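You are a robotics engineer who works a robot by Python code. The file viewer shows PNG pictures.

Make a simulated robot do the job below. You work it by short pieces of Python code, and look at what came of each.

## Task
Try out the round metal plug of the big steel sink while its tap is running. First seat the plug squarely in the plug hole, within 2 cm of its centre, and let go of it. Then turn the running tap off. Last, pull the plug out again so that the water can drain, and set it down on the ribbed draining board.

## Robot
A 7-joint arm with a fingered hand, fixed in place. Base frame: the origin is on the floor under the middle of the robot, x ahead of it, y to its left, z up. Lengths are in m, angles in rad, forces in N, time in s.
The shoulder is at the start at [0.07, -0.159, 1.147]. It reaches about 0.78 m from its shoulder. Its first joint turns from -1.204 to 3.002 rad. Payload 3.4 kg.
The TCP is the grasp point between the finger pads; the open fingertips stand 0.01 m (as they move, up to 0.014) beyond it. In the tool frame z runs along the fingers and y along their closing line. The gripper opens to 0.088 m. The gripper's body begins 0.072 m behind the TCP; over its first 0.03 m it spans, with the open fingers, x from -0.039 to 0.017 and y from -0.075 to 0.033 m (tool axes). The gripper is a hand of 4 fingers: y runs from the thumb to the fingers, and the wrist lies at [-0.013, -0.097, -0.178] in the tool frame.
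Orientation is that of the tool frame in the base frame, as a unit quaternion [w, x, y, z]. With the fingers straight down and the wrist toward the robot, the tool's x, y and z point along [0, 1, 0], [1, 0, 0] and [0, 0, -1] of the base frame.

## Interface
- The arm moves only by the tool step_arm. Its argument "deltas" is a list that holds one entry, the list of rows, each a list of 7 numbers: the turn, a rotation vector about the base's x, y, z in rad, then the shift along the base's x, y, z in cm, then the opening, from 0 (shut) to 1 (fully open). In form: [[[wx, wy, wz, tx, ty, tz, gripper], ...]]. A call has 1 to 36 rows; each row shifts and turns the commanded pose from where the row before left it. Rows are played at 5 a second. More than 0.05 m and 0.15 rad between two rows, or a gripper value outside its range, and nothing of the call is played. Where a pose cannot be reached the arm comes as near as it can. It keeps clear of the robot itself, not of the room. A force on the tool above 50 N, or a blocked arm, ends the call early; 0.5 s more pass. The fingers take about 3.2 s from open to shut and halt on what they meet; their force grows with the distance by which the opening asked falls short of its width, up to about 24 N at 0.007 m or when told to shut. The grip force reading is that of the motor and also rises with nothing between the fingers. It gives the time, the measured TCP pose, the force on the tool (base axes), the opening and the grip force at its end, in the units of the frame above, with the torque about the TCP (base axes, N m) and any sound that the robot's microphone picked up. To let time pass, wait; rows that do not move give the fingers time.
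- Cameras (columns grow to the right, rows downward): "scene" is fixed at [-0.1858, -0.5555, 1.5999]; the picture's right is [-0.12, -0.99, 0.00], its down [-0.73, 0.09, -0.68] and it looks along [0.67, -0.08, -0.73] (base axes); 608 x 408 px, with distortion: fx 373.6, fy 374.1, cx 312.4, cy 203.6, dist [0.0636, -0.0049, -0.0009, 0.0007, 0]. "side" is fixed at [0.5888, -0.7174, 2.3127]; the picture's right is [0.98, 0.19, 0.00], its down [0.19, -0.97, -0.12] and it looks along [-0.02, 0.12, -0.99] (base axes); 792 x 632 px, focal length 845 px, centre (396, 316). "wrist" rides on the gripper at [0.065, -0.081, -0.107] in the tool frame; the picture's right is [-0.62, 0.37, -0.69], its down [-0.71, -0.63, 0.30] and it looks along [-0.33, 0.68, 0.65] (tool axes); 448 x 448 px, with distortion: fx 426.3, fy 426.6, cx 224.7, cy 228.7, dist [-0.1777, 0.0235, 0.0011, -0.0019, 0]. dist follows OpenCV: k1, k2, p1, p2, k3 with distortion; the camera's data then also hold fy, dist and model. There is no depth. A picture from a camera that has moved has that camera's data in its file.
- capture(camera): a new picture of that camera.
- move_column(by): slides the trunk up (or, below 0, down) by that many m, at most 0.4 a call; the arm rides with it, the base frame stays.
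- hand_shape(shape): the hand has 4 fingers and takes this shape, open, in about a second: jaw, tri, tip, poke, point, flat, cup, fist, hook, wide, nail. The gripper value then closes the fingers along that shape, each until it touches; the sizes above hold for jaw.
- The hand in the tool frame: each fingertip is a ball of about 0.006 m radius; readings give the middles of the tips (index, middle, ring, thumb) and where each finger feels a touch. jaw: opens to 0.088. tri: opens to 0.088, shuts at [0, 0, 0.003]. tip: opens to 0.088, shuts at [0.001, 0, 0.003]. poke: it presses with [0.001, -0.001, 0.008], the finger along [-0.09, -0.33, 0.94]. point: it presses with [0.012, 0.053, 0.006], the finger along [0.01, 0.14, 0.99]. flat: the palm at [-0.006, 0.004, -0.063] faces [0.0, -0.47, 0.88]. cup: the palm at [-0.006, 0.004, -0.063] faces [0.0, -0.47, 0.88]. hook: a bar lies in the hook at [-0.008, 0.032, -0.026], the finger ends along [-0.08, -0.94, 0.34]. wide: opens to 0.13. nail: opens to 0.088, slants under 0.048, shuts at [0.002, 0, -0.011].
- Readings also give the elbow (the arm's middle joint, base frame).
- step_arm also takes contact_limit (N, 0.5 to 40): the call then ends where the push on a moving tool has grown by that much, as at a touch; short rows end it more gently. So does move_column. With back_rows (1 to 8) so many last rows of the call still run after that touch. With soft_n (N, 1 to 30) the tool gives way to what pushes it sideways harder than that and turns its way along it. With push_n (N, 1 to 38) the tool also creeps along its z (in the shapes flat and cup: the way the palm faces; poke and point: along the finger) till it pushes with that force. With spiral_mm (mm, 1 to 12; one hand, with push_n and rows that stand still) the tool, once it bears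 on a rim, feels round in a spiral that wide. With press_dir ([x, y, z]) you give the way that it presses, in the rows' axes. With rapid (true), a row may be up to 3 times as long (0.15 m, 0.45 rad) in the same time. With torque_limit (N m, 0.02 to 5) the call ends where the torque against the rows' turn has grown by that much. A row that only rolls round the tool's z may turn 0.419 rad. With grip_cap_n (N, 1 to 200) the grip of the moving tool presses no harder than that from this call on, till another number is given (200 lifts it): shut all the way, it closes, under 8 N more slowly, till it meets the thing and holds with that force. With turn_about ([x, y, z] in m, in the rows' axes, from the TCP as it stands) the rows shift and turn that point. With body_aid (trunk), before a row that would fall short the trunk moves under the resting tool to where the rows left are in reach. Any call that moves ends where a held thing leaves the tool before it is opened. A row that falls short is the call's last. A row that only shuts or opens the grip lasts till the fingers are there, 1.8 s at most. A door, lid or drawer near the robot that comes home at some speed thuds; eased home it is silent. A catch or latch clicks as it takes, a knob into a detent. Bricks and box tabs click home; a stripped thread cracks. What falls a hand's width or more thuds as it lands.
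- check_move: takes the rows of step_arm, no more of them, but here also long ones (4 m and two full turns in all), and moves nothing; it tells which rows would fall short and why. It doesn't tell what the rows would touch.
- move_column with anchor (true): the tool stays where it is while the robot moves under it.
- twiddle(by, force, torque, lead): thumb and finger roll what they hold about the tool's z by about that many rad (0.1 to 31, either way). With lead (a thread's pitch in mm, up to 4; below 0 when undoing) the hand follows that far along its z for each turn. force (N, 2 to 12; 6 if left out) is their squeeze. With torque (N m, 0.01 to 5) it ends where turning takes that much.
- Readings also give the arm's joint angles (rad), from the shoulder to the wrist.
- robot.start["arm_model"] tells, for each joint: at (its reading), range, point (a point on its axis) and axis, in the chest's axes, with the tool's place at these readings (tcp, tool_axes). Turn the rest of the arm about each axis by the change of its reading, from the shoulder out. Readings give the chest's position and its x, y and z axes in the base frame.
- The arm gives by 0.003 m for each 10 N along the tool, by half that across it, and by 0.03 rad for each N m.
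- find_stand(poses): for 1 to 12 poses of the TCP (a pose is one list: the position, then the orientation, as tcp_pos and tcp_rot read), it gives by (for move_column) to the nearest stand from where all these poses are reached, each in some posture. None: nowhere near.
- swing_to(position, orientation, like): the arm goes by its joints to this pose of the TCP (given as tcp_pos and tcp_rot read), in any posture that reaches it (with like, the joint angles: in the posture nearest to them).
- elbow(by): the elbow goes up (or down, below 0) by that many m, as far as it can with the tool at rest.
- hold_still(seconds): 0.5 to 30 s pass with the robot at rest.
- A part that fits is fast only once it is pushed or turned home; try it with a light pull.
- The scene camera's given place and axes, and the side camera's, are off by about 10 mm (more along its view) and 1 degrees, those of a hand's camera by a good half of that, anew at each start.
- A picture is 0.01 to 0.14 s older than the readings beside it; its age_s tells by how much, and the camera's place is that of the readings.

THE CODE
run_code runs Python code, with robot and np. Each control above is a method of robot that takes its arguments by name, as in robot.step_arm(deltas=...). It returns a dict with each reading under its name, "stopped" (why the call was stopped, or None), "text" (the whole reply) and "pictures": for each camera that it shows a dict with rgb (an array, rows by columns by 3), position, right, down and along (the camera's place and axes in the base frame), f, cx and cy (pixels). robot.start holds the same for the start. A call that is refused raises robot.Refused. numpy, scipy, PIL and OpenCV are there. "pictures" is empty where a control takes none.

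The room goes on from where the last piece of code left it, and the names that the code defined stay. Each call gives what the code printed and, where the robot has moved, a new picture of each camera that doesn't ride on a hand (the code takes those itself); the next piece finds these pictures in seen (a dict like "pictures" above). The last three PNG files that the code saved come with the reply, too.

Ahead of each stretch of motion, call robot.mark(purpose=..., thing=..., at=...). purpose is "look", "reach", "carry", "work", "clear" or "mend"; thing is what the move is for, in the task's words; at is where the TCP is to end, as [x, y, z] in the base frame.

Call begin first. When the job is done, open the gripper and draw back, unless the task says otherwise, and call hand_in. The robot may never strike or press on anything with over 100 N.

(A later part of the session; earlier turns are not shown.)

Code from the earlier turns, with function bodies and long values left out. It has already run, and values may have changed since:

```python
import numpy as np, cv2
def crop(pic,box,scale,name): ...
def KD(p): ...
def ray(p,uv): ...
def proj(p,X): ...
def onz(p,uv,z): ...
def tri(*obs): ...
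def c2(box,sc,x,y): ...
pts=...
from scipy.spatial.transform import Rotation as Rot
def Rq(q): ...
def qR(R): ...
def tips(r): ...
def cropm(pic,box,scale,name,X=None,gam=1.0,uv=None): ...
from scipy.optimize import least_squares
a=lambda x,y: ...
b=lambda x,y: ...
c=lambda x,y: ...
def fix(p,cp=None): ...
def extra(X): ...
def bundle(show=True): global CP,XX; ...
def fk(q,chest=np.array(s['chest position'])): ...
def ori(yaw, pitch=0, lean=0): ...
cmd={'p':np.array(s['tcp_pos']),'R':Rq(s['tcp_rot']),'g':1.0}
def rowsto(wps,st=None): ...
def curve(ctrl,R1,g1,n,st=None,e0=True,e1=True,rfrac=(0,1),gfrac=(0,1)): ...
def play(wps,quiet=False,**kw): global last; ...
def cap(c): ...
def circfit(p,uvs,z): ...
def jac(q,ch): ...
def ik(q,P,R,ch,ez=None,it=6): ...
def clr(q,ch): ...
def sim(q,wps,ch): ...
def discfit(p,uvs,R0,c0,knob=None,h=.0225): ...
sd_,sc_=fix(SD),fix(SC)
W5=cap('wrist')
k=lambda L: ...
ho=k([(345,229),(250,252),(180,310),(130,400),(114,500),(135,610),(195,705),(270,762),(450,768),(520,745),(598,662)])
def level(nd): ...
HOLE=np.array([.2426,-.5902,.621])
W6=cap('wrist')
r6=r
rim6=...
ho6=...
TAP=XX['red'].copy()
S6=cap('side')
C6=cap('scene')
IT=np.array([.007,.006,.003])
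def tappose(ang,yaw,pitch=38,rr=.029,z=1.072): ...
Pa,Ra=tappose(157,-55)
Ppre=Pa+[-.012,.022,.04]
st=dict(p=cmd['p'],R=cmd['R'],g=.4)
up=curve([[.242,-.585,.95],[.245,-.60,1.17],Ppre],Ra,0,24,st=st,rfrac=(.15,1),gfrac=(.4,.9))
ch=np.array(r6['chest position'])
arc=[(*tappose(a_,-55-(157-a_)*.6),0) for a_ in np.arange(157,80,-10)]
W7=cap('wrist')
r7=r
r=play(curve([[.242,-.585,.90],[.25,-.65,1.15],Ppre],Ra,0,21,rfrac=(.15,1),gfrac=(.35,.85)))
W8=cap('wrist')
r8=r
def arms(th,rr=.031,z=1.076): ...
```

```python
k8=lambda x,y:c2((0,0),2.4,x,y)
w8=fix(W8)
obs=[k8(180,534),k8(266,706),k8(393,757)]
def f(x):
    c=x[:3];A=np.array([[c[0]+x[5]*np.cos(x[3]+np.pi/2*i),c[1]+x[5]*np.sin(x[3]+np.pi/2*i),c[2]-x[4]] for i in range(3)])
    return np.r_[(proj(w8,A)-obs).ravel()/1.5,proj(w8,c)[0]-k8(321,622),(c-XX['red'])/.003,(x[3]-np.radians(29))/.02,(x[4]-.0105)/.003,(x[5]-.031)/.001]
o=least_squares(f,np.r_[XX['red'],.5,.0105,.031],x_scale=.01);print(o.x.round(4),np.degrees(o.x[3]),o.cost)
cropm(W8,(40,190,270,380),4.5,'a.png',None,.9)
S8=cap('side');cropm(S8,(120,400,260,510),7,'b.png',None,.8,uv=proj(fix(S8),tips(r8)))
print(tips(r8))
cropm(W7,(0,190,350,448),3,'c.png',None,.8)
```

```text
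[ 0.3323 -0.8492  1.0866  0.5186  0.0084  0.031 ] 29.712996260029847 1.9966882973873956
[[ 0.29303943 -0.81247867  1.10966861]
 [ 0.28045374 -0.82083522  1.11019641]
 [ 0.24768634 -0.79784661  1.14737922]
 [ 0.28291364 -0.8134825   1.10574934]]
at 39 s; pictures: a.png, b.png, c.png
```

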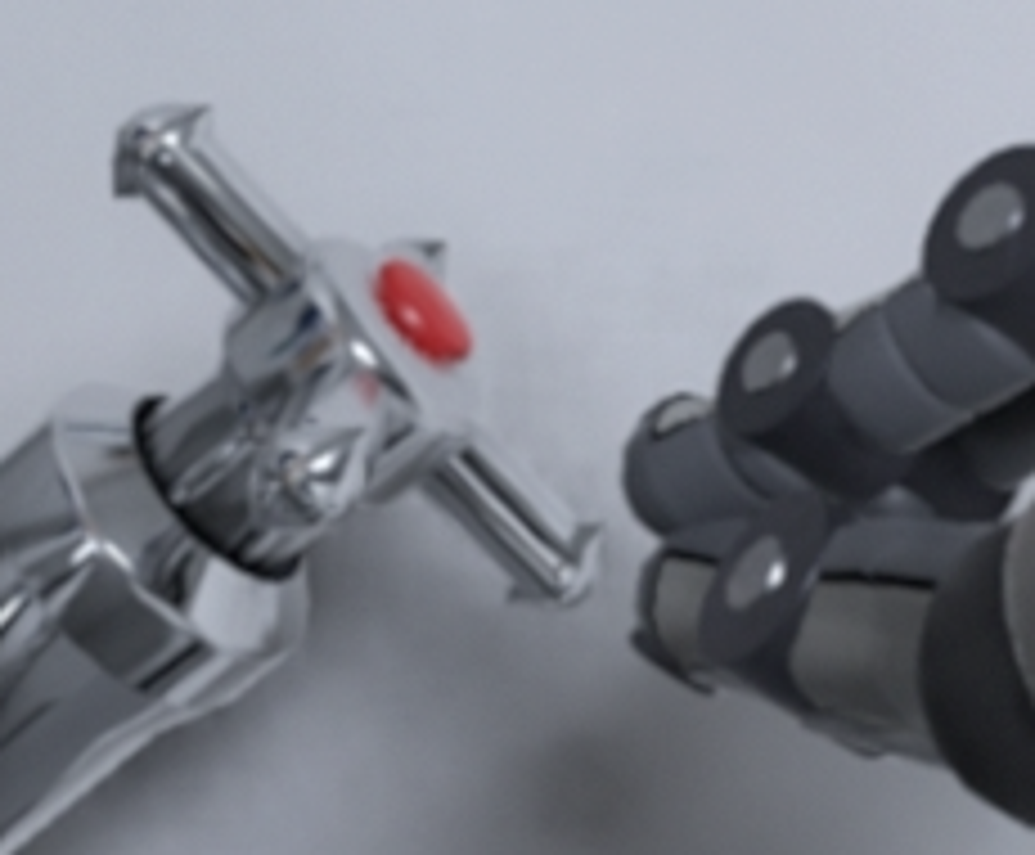

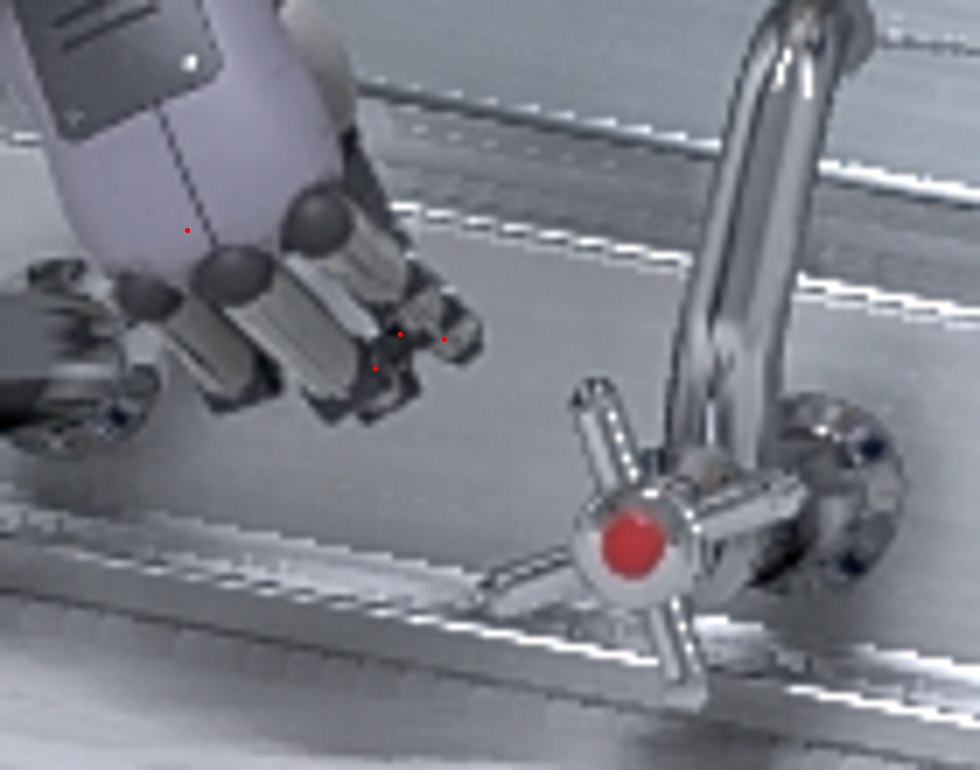

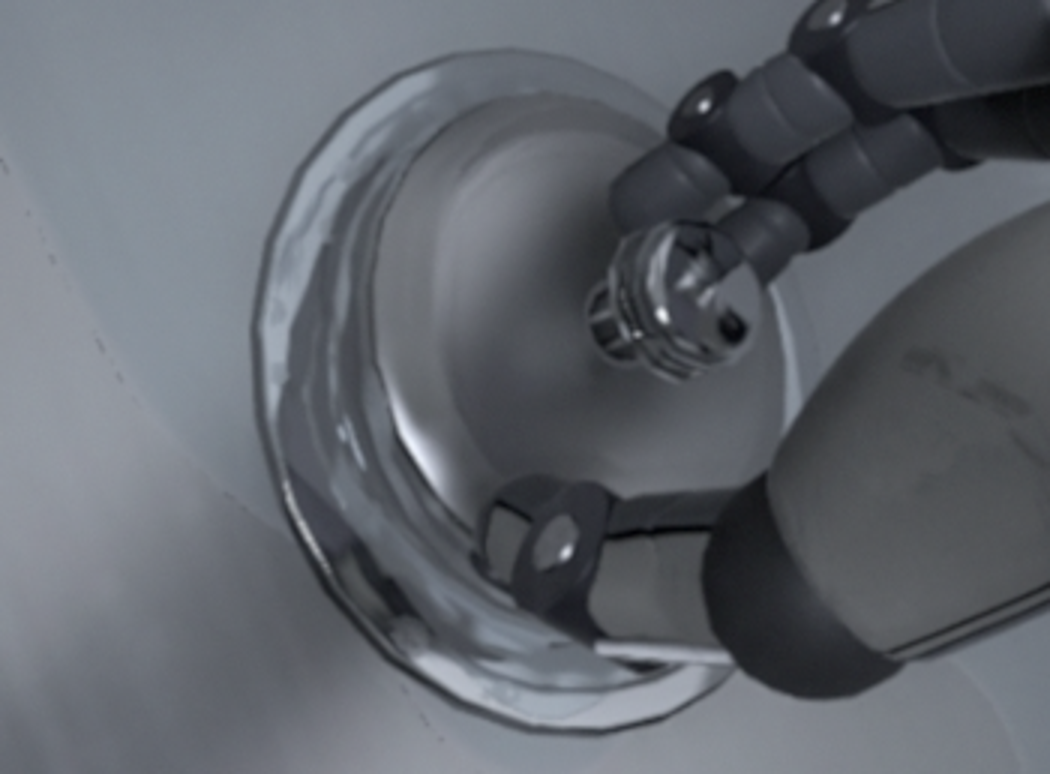

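```python
TAP=np.array([.3326,-.8486,1.0866]);IT=np.array([.008,.002,.0034])
cmd['p']=np.array(r8['tcp_pos'])
tp=lambda a_:tappose(a_,-55-(157-a_)*.5,rr=.027,z=1.0755)
Pa,Ra=tp(157)
robot.mark(purpose='reach',thing='running tap',at=[float(x) for x in Pa.round(4)])
r=play(curve([Pa+[-.006,.006,.012],Pa],Ra,0,5),contact_limit=4)
if not r['stopped']:
    robot.mark(purpose='work',thing='running tap',at=[float(x) for x in tp(105)[0].round(4)])
    r=play([(*tp(a_),0) for a_ in np.arange(153,104,-4)],contact_limit=7)
def look_tap(th=0):
    W=cap('wrist');S=cap('side');C=cap('scene')
    cropm(W,(60,150,360,420),3.5,'a.png',None,.9,uv=proj(fix(W),np.vstack([TAP,arms(th),tips(last)])))
    cropm(S,(150,385,290,510),7,'b.png',None,.8,uv=proj(fix(S),arms(th)+[.0015,0,0]))
    return W,S,C
W9,S9,C9=look_tap();print(tips(r))
```

```text
time_s: 41.2
tcp_pos: [0.2989, -0.8389, 1.0762]
tcp_rot: [0.309, 0.903, 0.281, 0.099]
force: [0.4, -0.5, 0.1]
ft_torque: [-0.01, -0.01, -0.01]
grip_width: 0.0002
grasp_force: 2.7
shape: tri
fingertips: [[0.0082, 0.0018, 0.0034], [-0.0069, 0.0019, 0.0027], [-0.0212, -0.006, -0.0491], [-0.0007, -0.0045, 0.0034]]
joint angles: [2.194, 0.965, -1.323, 0.85, -0.862, 0.66, 1.445]
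elbow: [0.1831, -0.4052, 1.2234]
joints allow a turn about the tool's z of: [1.396, -0.349]
trunk travel left (down, up): [-0.769, 0.071]
chest position: [-0.0002, -0.003, 1.1461]
chest axes: [[1.0, 0.0, 0.0], [0.0, 1.0, 0.0024], [0.0, -0.0024, 1.0]]
stopped None cmd [ 0.2991 -0.8396  1.0769] 

time_s: 43.3
tcp_pos: [0.3028, -0.8295, 1.0761]
tcp_rot: [0.318, 0.927, 0.186, 0.068]
force: [-1.6, -3.5, 0.7]
ft_torque: [0.03, -0.03, 0.02]
grip_width: 0.0002
grasp_force: 2.8
shape: tri
fingertips: [[0.0077, 0.001, 0.0037], [-0.0069, 0.0019, 0.0027], [-0.0212, -0.006, -0.0491], [0.0007, -0.0051, 0.0027]]
touch: [[0.0074, 0.0, 0.0011], -, -, -]
joint angles: [2.161, 0.799, -1.29, 1.045, -0.648, 0.461, 1.328]
elbow: [0.2196, -0.3793, 1.2393]
joints allow a turn about the tool's z of: [1.222, -0.873]
trunk travel left (down, up): [-0.77, 0.07]
chest position: [-0.0004, -0.0029, 1.1473]
chest axes: [[1.0, 0.0004, 0.0005], [-0.0004, 1.0, 0.003], [-0.0005, -0.003, 1.0]]
stopped in row 8: the force on the tool changed by as much as was asked; the commanded pose now lies on the row's line, as far along as the tool got
stopped stopped in row 8: the force on the tool changed by as much as was asked; the commanded pose now lies on the row's line, as far along as the tool got cmd [ 0.3028 -0.8295  1.0761] 

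[[ 0.31110197 -0.82932769  1.07385776]
 [ 0.29767464 -0.83508685  1.07508619]
 [ 0.26945091 -0.8056444   1.11095683]
 [ 0.30256644 -0.82703709  1.07083982]]
at 43 s; pictures: scene, side, a.png, b.png
```

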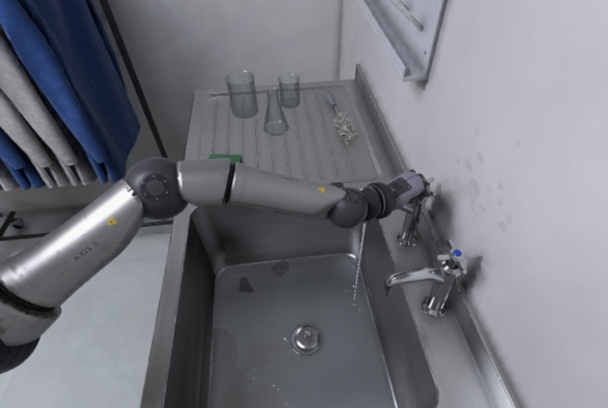

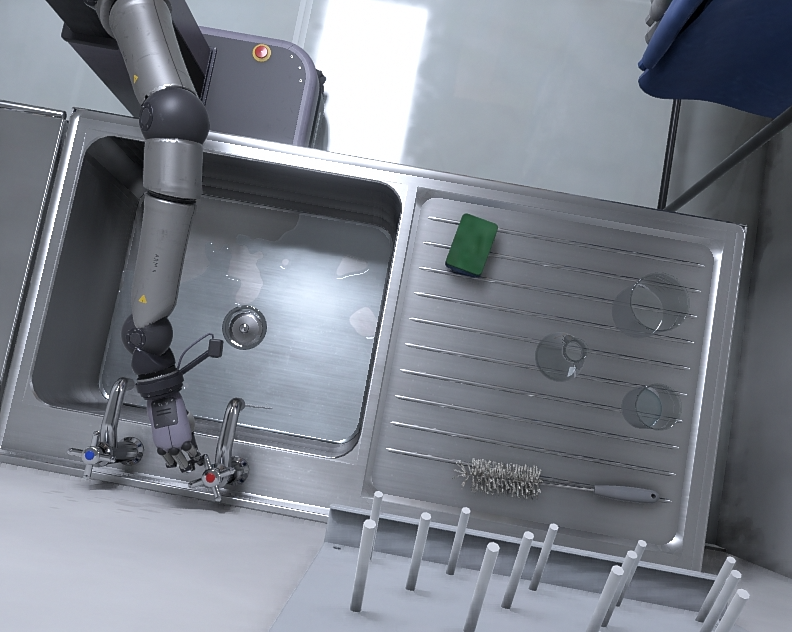

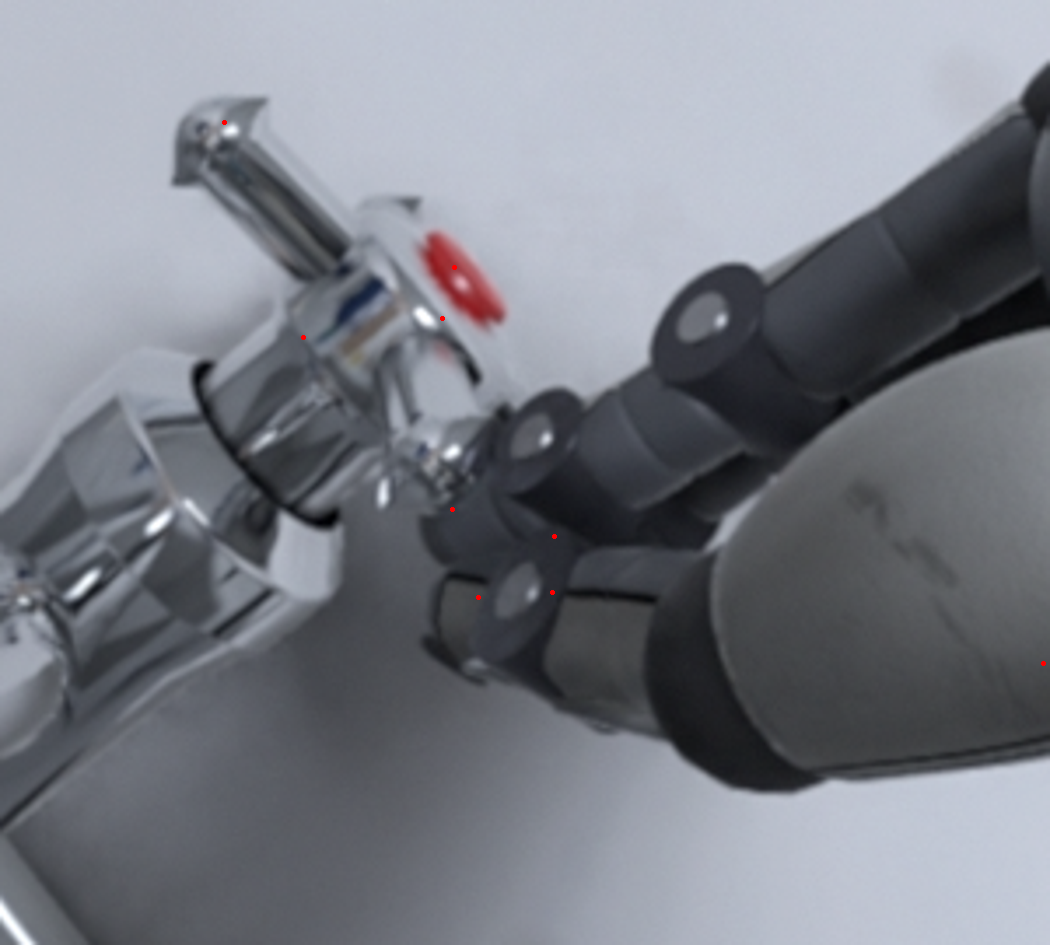

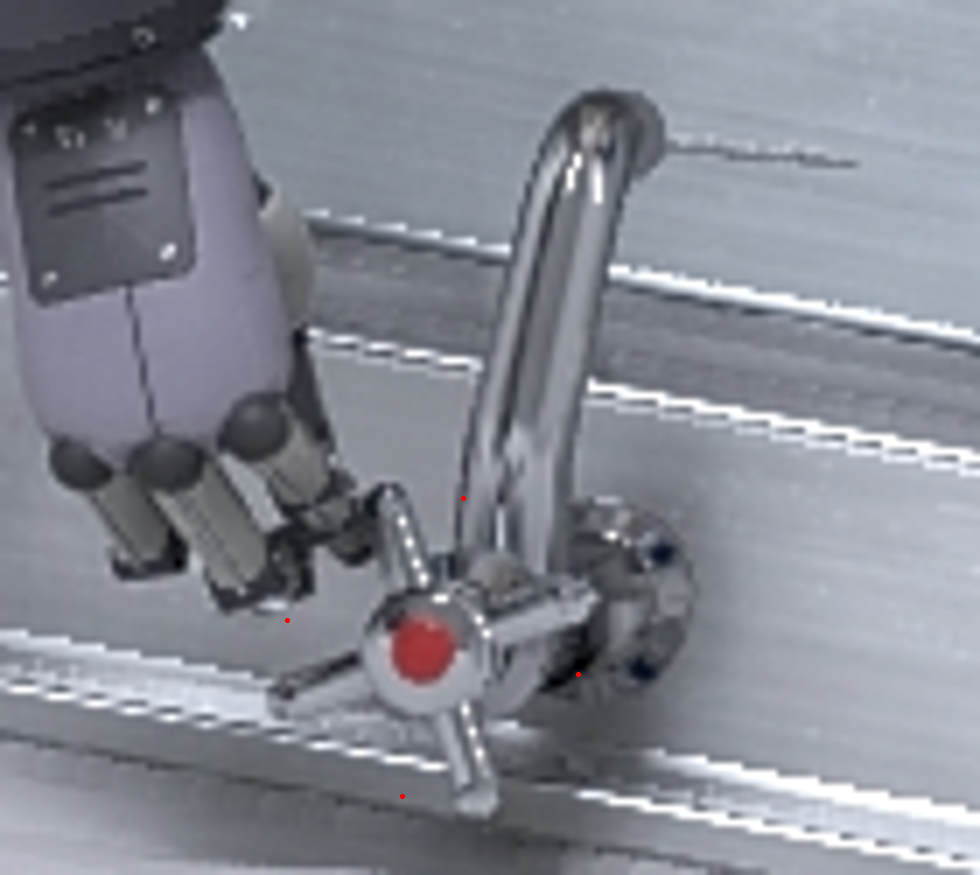

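```python
P,R=tp(130);cmd.update(p=P,R=R)
tp2=lambda a_:tappose(a_,-55-(157-a_)*.5,rr=float(np.interp(a_,[118,130],[.0252,.027])),z=1.0755)
r=play([(*tp2(a_),0) for a_ in np.arange(127,102,-3)],contact_limit=12)
W10,S10,C10=look_tap();print(tips(r))
```

```text
time_s: 49.8
tcp_pos: [0.3061, -0.826, 1.0742]
tcp_rot: [0.325, 0.943, 0.073, 0.026]
force: [-10.5, -3.3, 1.0]
ft_torque: [0.04, -0.04, -0.04]
grip_width: 0.0002
grasp_force: 2.9
shape: tri
fingertips: [[0.0077, 0.001, 0.0037], [-0.0069, 0.0019, 0.0027], [-0.0212, -0.006, -0.0491], [0.0002, -0.0053, 0.0032]]
touch: [[0.0106, 0.0037, 0.001], -, -, -]
joint angles: [2.016, 0.679, -1.281, 1.068, -0.421, 0.182, 1.337]
elbow: [0.2555, -0.3554, 1.2276]
joints allow a turn about the tool's z of: [0.873, -1.222]
trunk travel left (down, up): [-0.77, 0.07]
chest position: [-0.0023, -0.0025, 1.1466]
chest axes: [[1.0, -0.0002, 0.0025], [0.0001, 1.0, 0.0027], [-0.0025, -0.0027, 1.0]]
stopped None cmd [ 0.3185 -0.8215  1.0769] 

[[ 0.31418496 -0.82784097  1.07191434]
 [ 0.29977236 -0.83018767  1.07323338]
 [ 0.27969705 -0.79472126  1.10913959]
 [ 0.30596652 -0.82379177  1.06841416]]
at 50 s; pictures: scene, side, a.png, b.png
```

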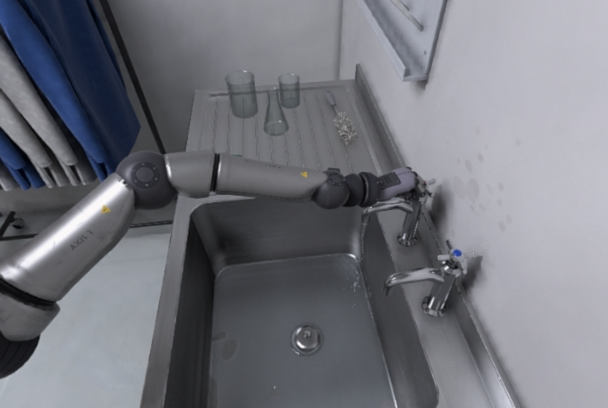

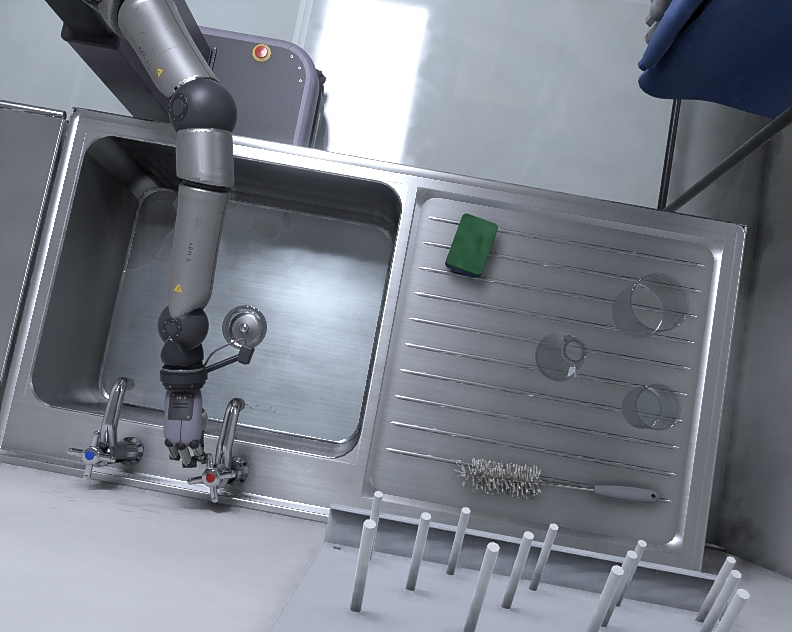

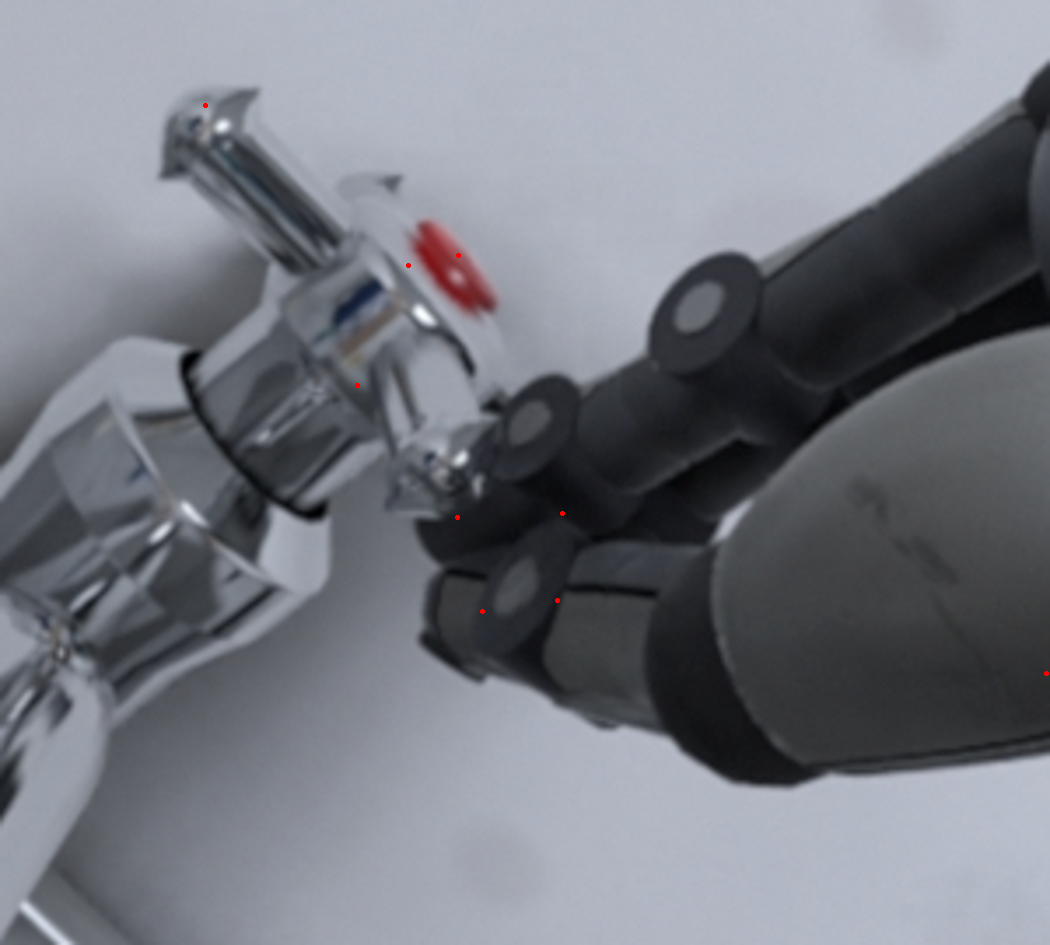

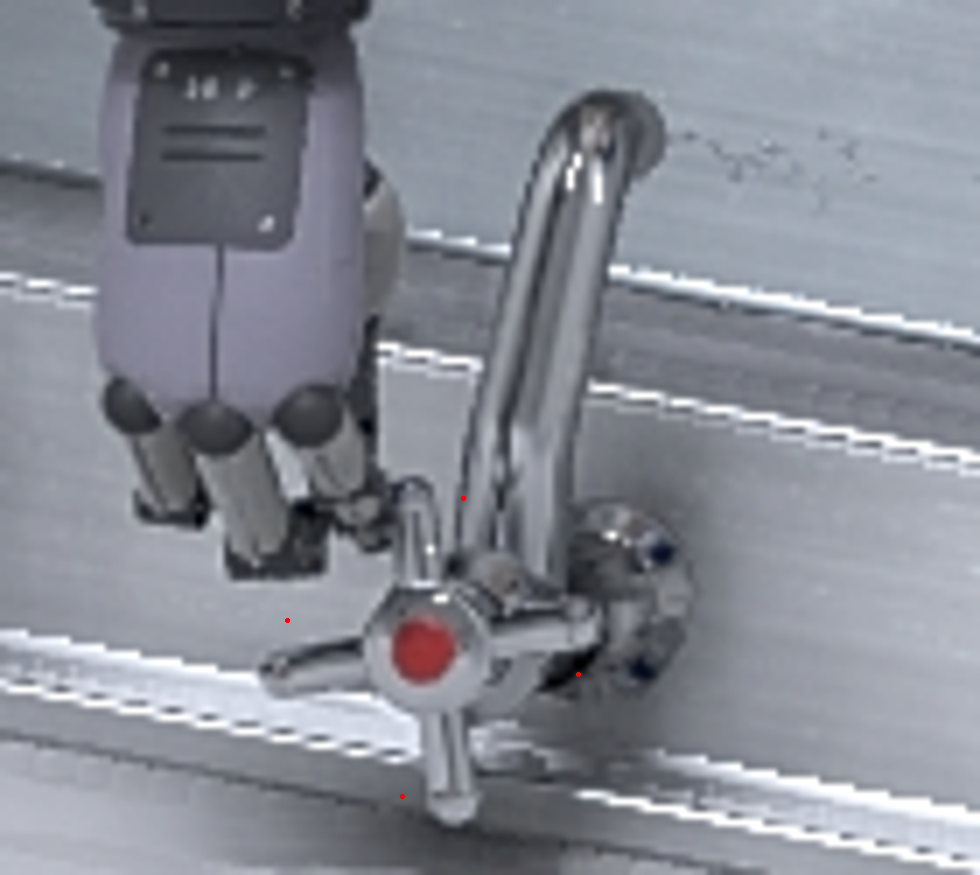

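```python
import time
def strip(n=4,dt=.5):
    A=[];B=[]
    for i in range(n):
        time.sleep(dt)
        A.append(cap('scene')['rgb'][195:315,335:390]);B.append(cap('side')['rgb'][390:425,225:295])
    cropm({'rgb':np.hstack(A)},(0,0,55*n,120),5,'a.png',None,.8)
    cropm({'rgb':np.vstack(B)},(0,0,70,35*n),7,'b.png',None,1)
strip()
```

```text
at 56 s; pictures: a.png, b.png
```

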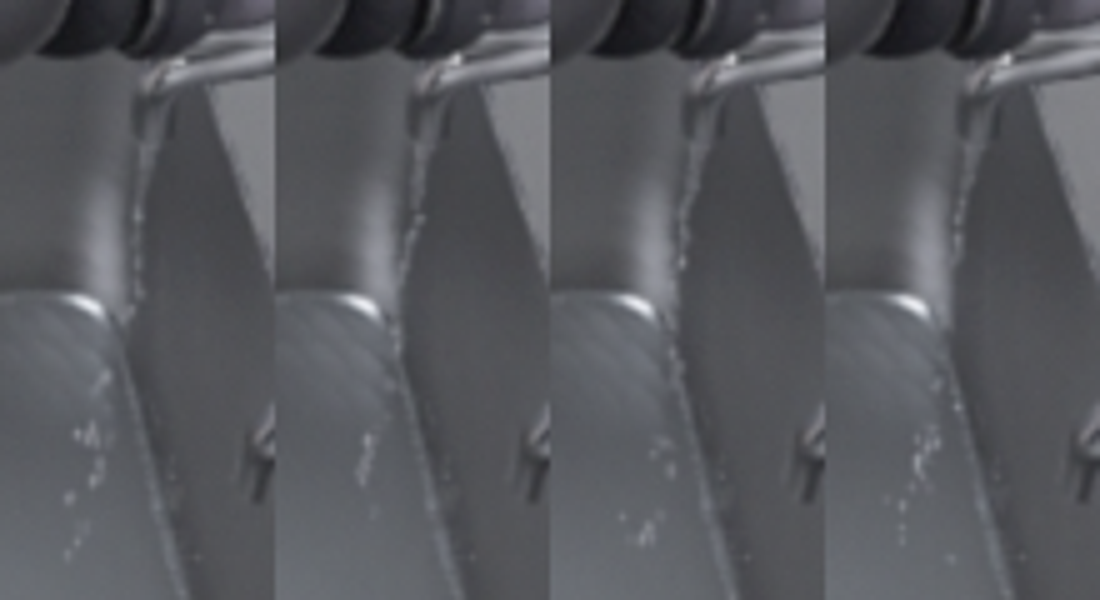

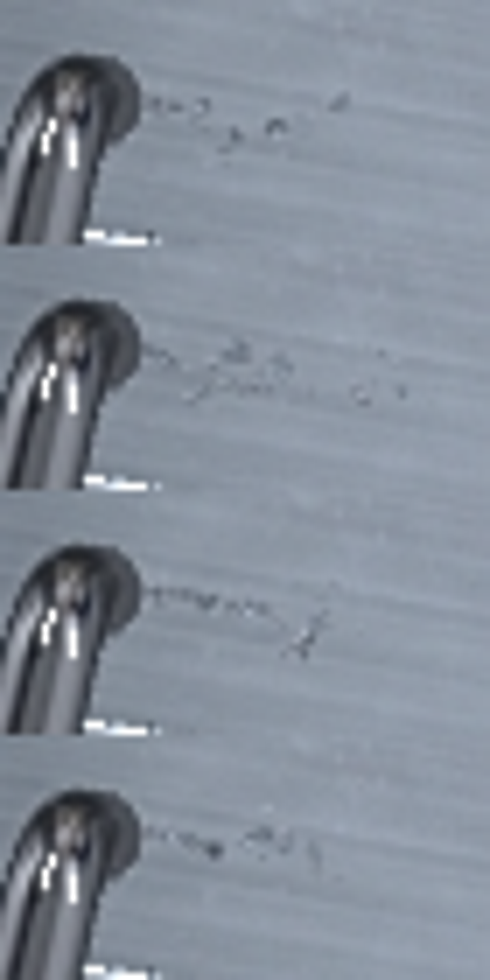

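```python
P0_,R0_=cmd['p'].copy(),cmd['R']
def about(P,R,deg,k=.3,out=0):
    d=Rot.from_euler('z',-deg,degrees=True).apply(P-TAP);d[:2]*=1+out/np.linalg.norm(d[:2])
    return TAP+d,Rot.from_euler('z',-deg*k,degrees=True)*R
robot.mark(purpose='work',thing='running tap',at=[0.315,-0.82,1.075])
r=play([(*about(P0_,R0_,d,out=-d/27*.0005),0) for d in np.arange(3,28,3)],contact_limit=8)
W11,S11,C11=look_tap();print(tips(r))
```

```text
time_s: 58.6
tcp_pos: [0.3147, -0.8215, 1.0752]
tcp_rot: [0.323, 0.947, 0.001, 0.001]
force: [-7.6, -0.9, 1.6]
ft_torque: [-0.04, -0.04, -0.03]
grip_width: 0.0002
grasp_force: 2.7
shape: tri
fingertips: [[0.0062, -0.0004, 0.0029], [-0.0069, 0.0019, 0.0027], [-0.0214, -0.0055, -0.0505], [-0.0014, -0.0063, 0.0014]]
touch: [[0.0098, 0.0027, 0.0018], -, -, -]
joint angles: [1.955, 0.651, -1.264, 0.991, -0.36, -0.049, 1.374]
elbow: [0.2642, -0.3478, 1.2179]
joints allow a turn about the tool's z of: [0.698, -1.396]
trunk travel left (down, up): [-0.77, 0.07]
chest position: [-0.003, -0.0017, 1.1479]
chest axes: [[1.0, 0.0009, 0.0016], [-0.0009, 1.0, 0.0018], [-0.0016, -0.0018, 1.0]]
stopped in row 9: the force on the tool changed by as much as was asked; the commanded pose now lies on the row's line, as far along as the tool got
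stopped stopped in row 9: the force on the tool changed by as much as was asked; the commanded pose now lies on the row's line, as far along as the tool got cmd [ 0.3147 -0.8215  1.0752] 

[[ 0.32090683 -0.82293972  1.07266773]
 [ 0.30780925 -0.82467137  1.07421517]
 [ 0.29316511 -0.78634192  1.11178712]
 [ 0.3132957  -0.8173721   1.07024032]]
at 59 s; pictures: scene, side, a.png, b.png
```

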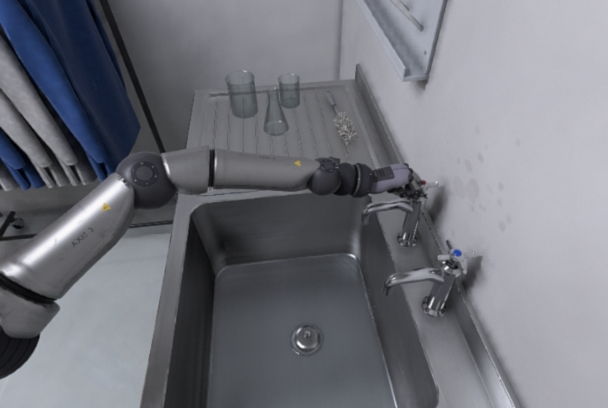

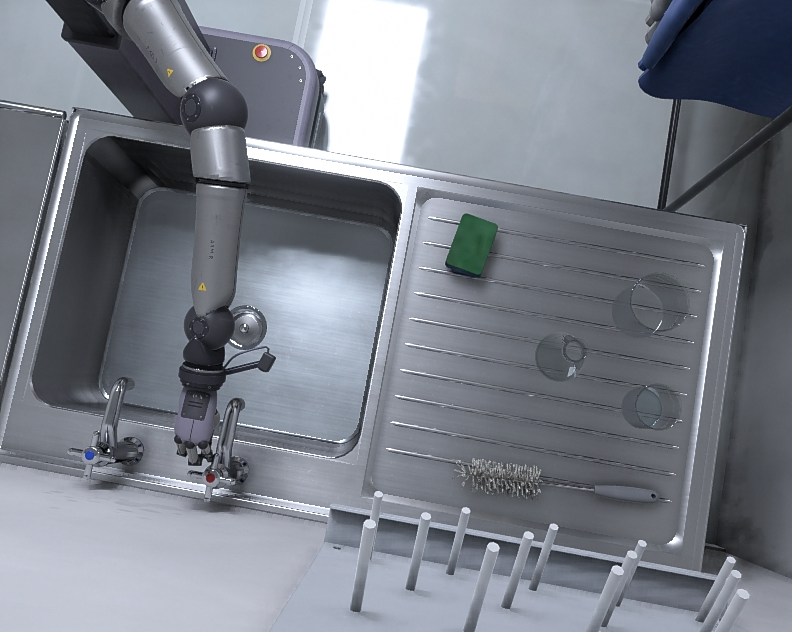

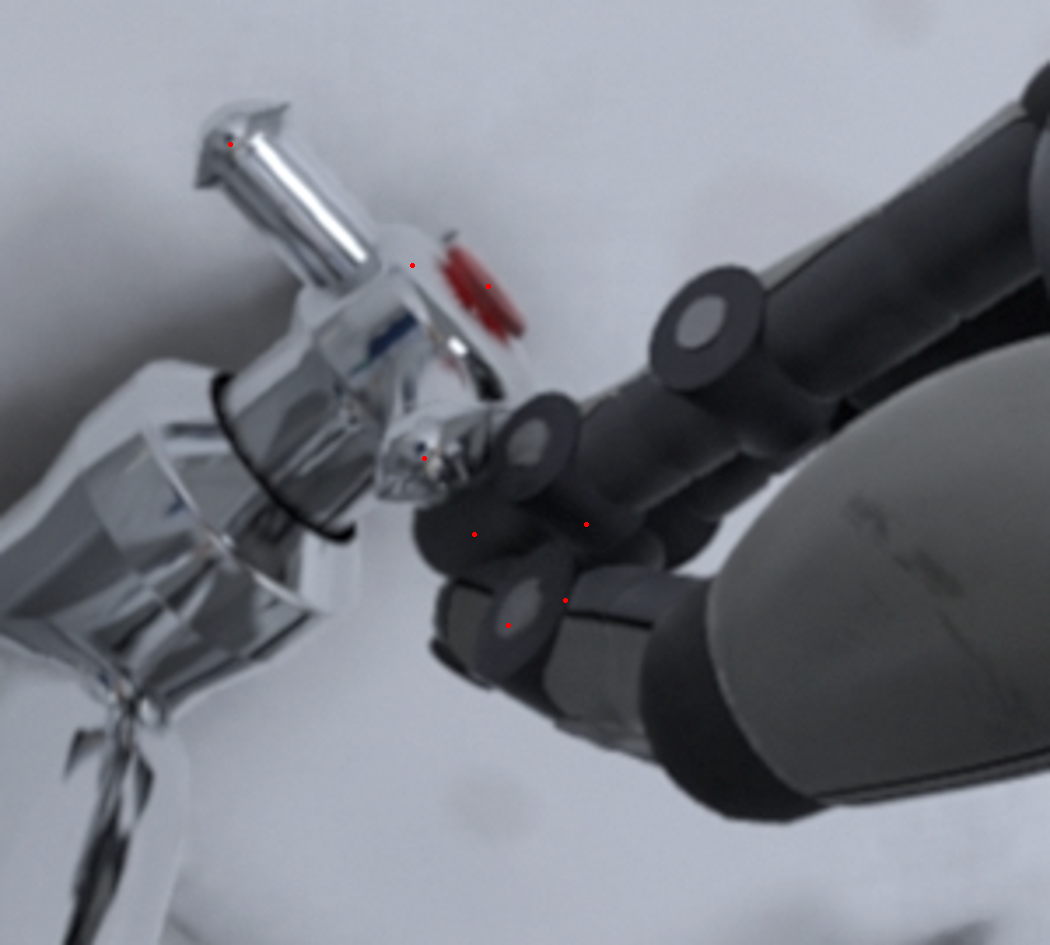

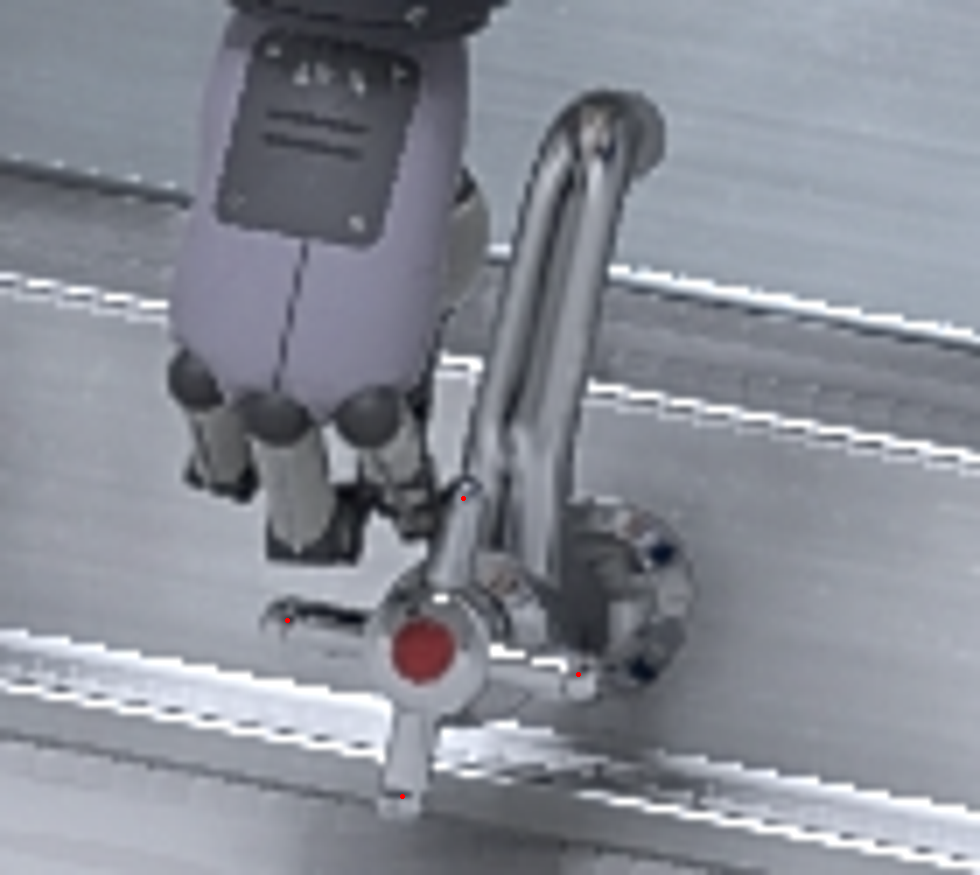

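```python
r11=last
strip(4,.4)
rim7=k([(670,122),(600,98),(520,92),(445,127),(395,200),(371,300),(385,400),(430,490),(470,540),(785,350),(778,430)])
print(discfit(W7,rim7,.0341,HOLE,k([(708,290)])[0]),discfit(W7,rim7,.0341,HOLE))
for z in (.617,.619,.621):print(z,circfit(fix(W7),rim7,z),onz(fix(W7),k([(708,290)])[0],z+.0225))
print(onz(sd_,c2((205,290),8,313,306),.641), onz(sd_,pts['knob'][0][1],.643))
cropm(S9,(205,290,285,365),8,'c.png',None,.9)
print(tips(r7),r7['tcp_pos'])
```

```text
(array([ 0.247 , -0.5989,  0.6184]), array([-3.3,  3.2]), np.float64(9.86)) (array([ 0.2468, -0.5989,  0.6183]), array([-4. ,  3.5]), np.float64(7.38))
0.617 (array([ 0.2469, -0.6002]), np.float64(0.0353), np.float64(0.0009)) [ 0.24616896 -0.59928485  0.6395    ]
0.619 (array([ 0.2469, -0.5986]), np.float64(0.0348), np.float64(0.00089)) [ 0.24623079 -0.59728734  0.6415    ]
0.621 (array([ 0.247 , -0.5969]), np.float64(0.0343), np.float64(0.00088)) [ 0.24629262 -0.59528983  0.6435    ]
[ 0.24672067 -0.59325902  0.641     ] [ 0.4712132  -0.50470757  0.643     ]
[[ 0.25763062 -0.60153567  0.63208579]
 [ 0.24729342 -0.60987596  0.63178266]
 [ 0.21621045 -0.5925517   0.67826931]
 [ 0.22874161 -0.56403575  0.63241912]] [0.2407, -0.5852, 0.6342]
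at 60 s; pictures: a.png, b.png, c.png
```

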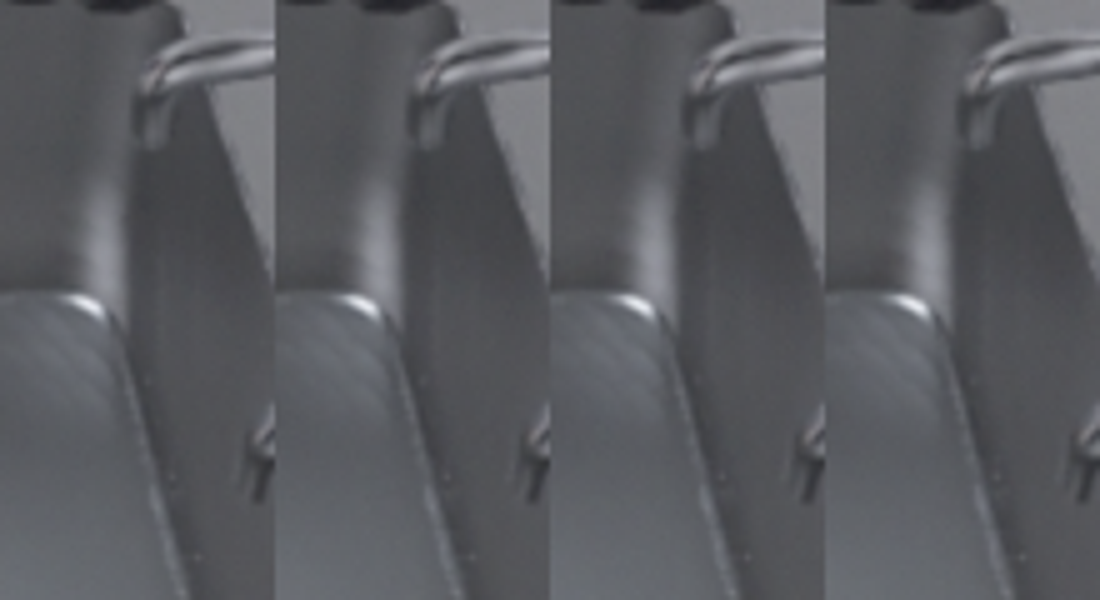

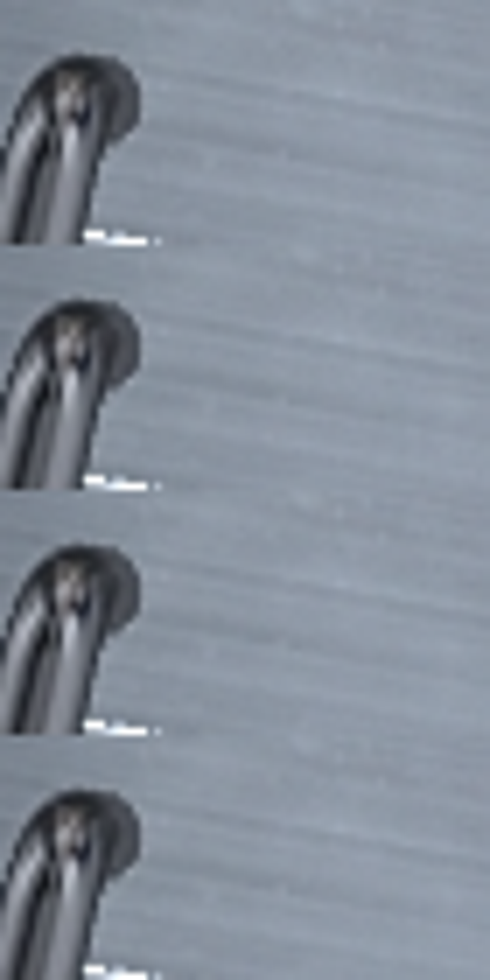

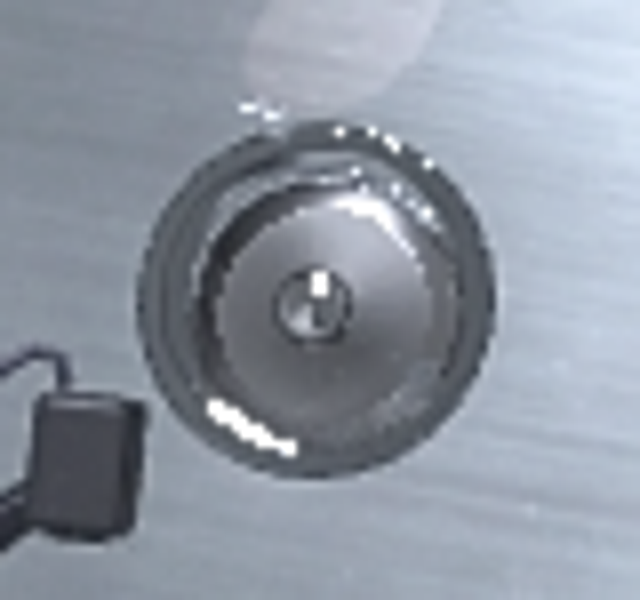

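```python
RG2=ori(-58,4,0);KN=np.array([.2463,-.594,.638])
cmd['p']=np.array(r11['tcp_pos'])+[.005,0.001,0]
p=cmd['p'].copy()
w1=curve([p+[-.014,.002,.002],p+[-.028,.035,.008]],cmd['R'],0,4,e1=False)
st=dict(p=w1[-1][0],R=w1[-1][1],g=0)
w2=curve([[.26,-.66,1.10],[.246,-.594,.92],KN+[0,0,.035]],RG2,.40,19,st=st,e0=False,rfrac=(0,.85),gfrac=(.2,.75))
st=dict(p=KN,R=RG2,g=0)
RP=ori(-39,4,0);PL=np.array([.632,-.523,.915])
w3_=curve([[.246,-.594,.85],[.32,-.56,1.05],[.62,-.525,1.04],PL+[0,0,.02]],RP,0,10,st=st,rfrac=(.15,.9))
allw=w1+w2+[(KN,RG2,0)]+w3_+[(PL,RP,0)]
ch=np.array(r8['chest position'])
for wp,q in zip(allw,sim(r11['joint angles'],allw,ch)): print(wp[0].round(3),q.round(2),fk(q,ch)[2][3].round(2),clr(q,ch),np.linalg.norm(fk(q,ch)[0]-wp[0]).round(4))
t=robot.check_move(deltas=[rowsto(allw)])['text'];print(t)
if t.startswith('every'):
    robot.mark(purpose='clear',thing='running tap',at=[float(x) for x in w1[-1][0].round(4)])
    robot.mark(purpose='reach',thing='round metal plug',at=[float(x) for x in KN])
    r=play(w1+w2)
    W12=cap('wrist');r12=r
    cropm(W12,(0,190,350,448),3,'a.png',None,.8,uv=proj(fix(W12),np.vstack([[.2463,-.594,.642],tips(r)])))
```

```text
[ 0.313 -0.818  1.076] [ 1.96  0.63 -1.27  1.04 -0.36 -0.03  1.38] [ 0.27 -0.35  1.22] 0.318 0.0
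[ 0.304 -0.808  1.079] [ 1.97  0.58 -1.3   1.14 -0.35  0.03  1.39] [ 0.27 -0.34  1.23] 0.323 0.0
[ 0.297 -0.797  1.081] [ 1.98  0.53 -1.33  1.23 -0.34  0.08  1.39] [ 0.28 -0.33  1.23] 0.326 0.0
[ 0.292 -0.786  1.083] [ 1.98  0.48 -1.35  1.32 -0.33  0.12  1.4 ] [ 0.29 -0.32  1.23] 0.328 0.0
[ 0.284 -0.756  1.083] [ 2.06  0.4  -1.35  1.49 -0.38  0.21  1.36] [ 0.29 -0.29  1.26] 0.341 0.0
[ 0.277 -0.727  1.076] [ 2.11  0.33 -1.35  1.64 -0.42  0.29  1.34] [ 0.29 -0.28  1.27] 0.339 0.0
[ 0.271 -0.702  1.06 ] [ 2.12  0.28 -1.34  1.76 -0.44  0.37  1.32] [ 0.3  -0.27  1.28] 0.328 0.0
[ 0.266 -0.68   1.039] [ 2.11  0.26 -1.32  1.86 -0.44  0.45  1.3 ] [ 0.3  -0.26  1.28] 0.311 0.0
[ 0.262 -0.662  1.015] [ 2.09  0.25 -1.29  1.92 -0.44  0.53  1.28] [ 0.3  -0.26  1.27] 0.292 0.0
[ 0.258 -0.648  0.988] [ 2.06  0.26 -1.25  1.96 -0.43  0.6   1.26] [ 0.31 -0.26  1.26] 0.273 0.0
[ 0.255 -0.636  0.96 ] [ 2.02  0.29 -1.21  1.98 -0.42  0.66  1.24] [ 0.31 -0.27  1.25] 0.253 0.0
[ 0.253 -0.626  0.932] [ 1.98  0.32 -1.16  1.99 -0.42  0.71  1.22] [ 0.31 -0.27  1.24] 0.235 0.0
[ 0.251 -0.618  0.902] [ 1.93  0.36 -1.11  1.97 -0.41  0.76  1.19] [ 0.31 -0.28  1.22] 0.219 0.0
[ 0.25  -0.611  0.872] [ 1.88  0.41 -1.05  1.94 -0.41  0.79  1.17] [ 0.31 -0.29  1.21] 0.204 0.0
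[ 0.249 -0.606  0.842] [ 1.82  0.46 -0.99  1.89 -0.42  0.82  1.15] [ 0.31 -0.31  1.19] 0.191 0.0
[ 0.248 -0.602  0.812] [ 1.75  0.51 -0.93  1.83 -0.43  0.83  1.14] [ 0.3  -0.32  1.17] 0.18 0.0
[ 0.247 -0.599  0.782] [ 1.68  0.56 -0.86  1.75 -0.46  0.83  1.12] [ 0.3  -0.33  1.15] 0.171 0.0
[ 0.247 -0.596  0.752] [ 1.6   0.61 -0.78  1.65 -0.49  0.82  1.12] [ 0.29 -0.34  1.13] 0.163 0.0
[ 0.246 -0.595  0.725] [ 1.52  0.64 -0.7   1.58 -0.45  0.8   1.1 ] [ 0.28 -0.34  1.11] 0.15 0.0
[ 0.246 -0.594  0.704] [ 1.44  0.65 -0.64  1.52 -0.41  0.79  1.08] [ 0.28 -0.34  1.1 ] 0.139 0.0
[ 0.246 -0.594  0.688] [ 1.38  0.66 -0.59  1.46 -0.38  0.77  1.07] [ 0.27 -0.34  1.08] 0.131 0.0
[ 0.246 -0.594  0.678] [ 1.34  0.66 -0.56  1.42 -0.36  0.76  1.06] [ 0.27 -0.34  1.07] 0.126 0.0
[ 0.246 -0.594  0.673] [ 1.32  0.66 -0.55  1.4  -0.35  0.76  1.06] [ 0.27 -0.34  1.07] 0.123 0.0
[ 0.246 -0.594  0.638] [ 1.17  0.67 -0.44  1.25 -0.3   0.71  1.05] [ 0.25 -0.34  1.04] 0.105 0.0
[ 0.247 -0.594  0.664] [ 1.28  0.67 -0.52  1.37 -0.34  0.74  1.05] [ 0.26 -0.35  1.06] 0.119 0.0
[ 0.251 -0.592  0.723] [ 1.54  0.65 -0.68  1.58 -0.44  0.78  1.06] [ 0.28 -0.34  1.12] 0.15 0.0
[ 0.27  -0.586  0.805] [ 1.83  0.55 -0.9   1.78 -0.62  0.8   1.11] [ 0.29 -0.33  1.19] 0.19 0.0
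[ 0.306 -0.577  0.881] [ 2.06  0.41 -1.04  1.87 -0.85  0.73  1.24] [ 0.29 -0.29  1.25] 0.232 0.0
[ 0.361 -0.565  0.943] [ 2.23  0.28 -1.06  1.83 -1.13  0.6   1.46] [ 0.29 -0.26  1.3 ] 0.272 0.0
[ 0.434 -0.552  0.985] [ 2.29  0.21 -0.99  1.67 -1.48  0.49  1.83] [ 0.28 -0.24  1.31] 0.3 0.0
[ 0.516 -0.539  1.   ] [ 2.16  0.18 -0.96  1.39 -1.76  0.52  2.26] [ 0.3  -0.23  1.28] 0.309 0.0
[ 0.589 -0.529  0.985] [ 1.93  0.21 -0.99  1.02 -1.87  0.61  2.58] [ 0.33 -0.24  1.23] 0.29 0.0
[ 0.626 -0.524  0.954] [ 1.75  0.27 -1.03  0.73 -1.92  0.64  2.81] [ 0.33 -0.26  1.18] 0.256 0.0
[ 0.632 -0.523  0.935] [ 1.68  0.3  -1.03  0.64 -1.92  0.63  2.87] [ 0.33 -0.27  1.16] 0.238 0.0
[ 0.632 -0.523  0.915] [ 1.63  0.31 -1.02  0.61 -1.91  0.61  2.88] [ 0.33 -0.27  1.15] 0.221 0.0
every row is in reach
fingertips at the last pose, as now bent (base frame): [[0.636, -0.518, 0.912], [0.63, -0.531, 0.911], [0.613, -0.536, 0.964], [0.627, -0.522, 0.911]]
time_s: 64.7
tcp_pos: [0.2447, -0.5952, 0.6731]
tcp_rot: [0.034, 0.959, 0.28, 0.009]
force: [-0.1, 0.1, -0.4]
ft_torque: [-0.01, 0.02, -0.01]
grip_width: 0.0319
grasp_force: 0.0
shape: tri
fingertips: [[0.0082, 0.0229, 0.0041], [-0.007, 0.0228, 0.0042], [-0.0209, -0.0061, -0.0466], [0.0002, -0.0236, 0.0034]]
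joint angles: [1.316, 0.675, -0.541, 1.396, -0.36, 0.763, 1.045]
elbow: [0.2655, -0.3441, 1.073]
joints allow a turn about the tool's z of: [2.094, -1.396]
trunk travel left (down, up): [-0.77, 0.07]
chest position: [-0.0001, -0.002, 1.1478]
chest axes: [[1.0, 0.0, -0.0002], [0.0, 1.0, 0.002], [0.0002, -0.002, 1.0]]
stopped None cmd [ 0.2463 -0.594   0.673 ]
at 65 s; pictures: scene, side, a.png
```

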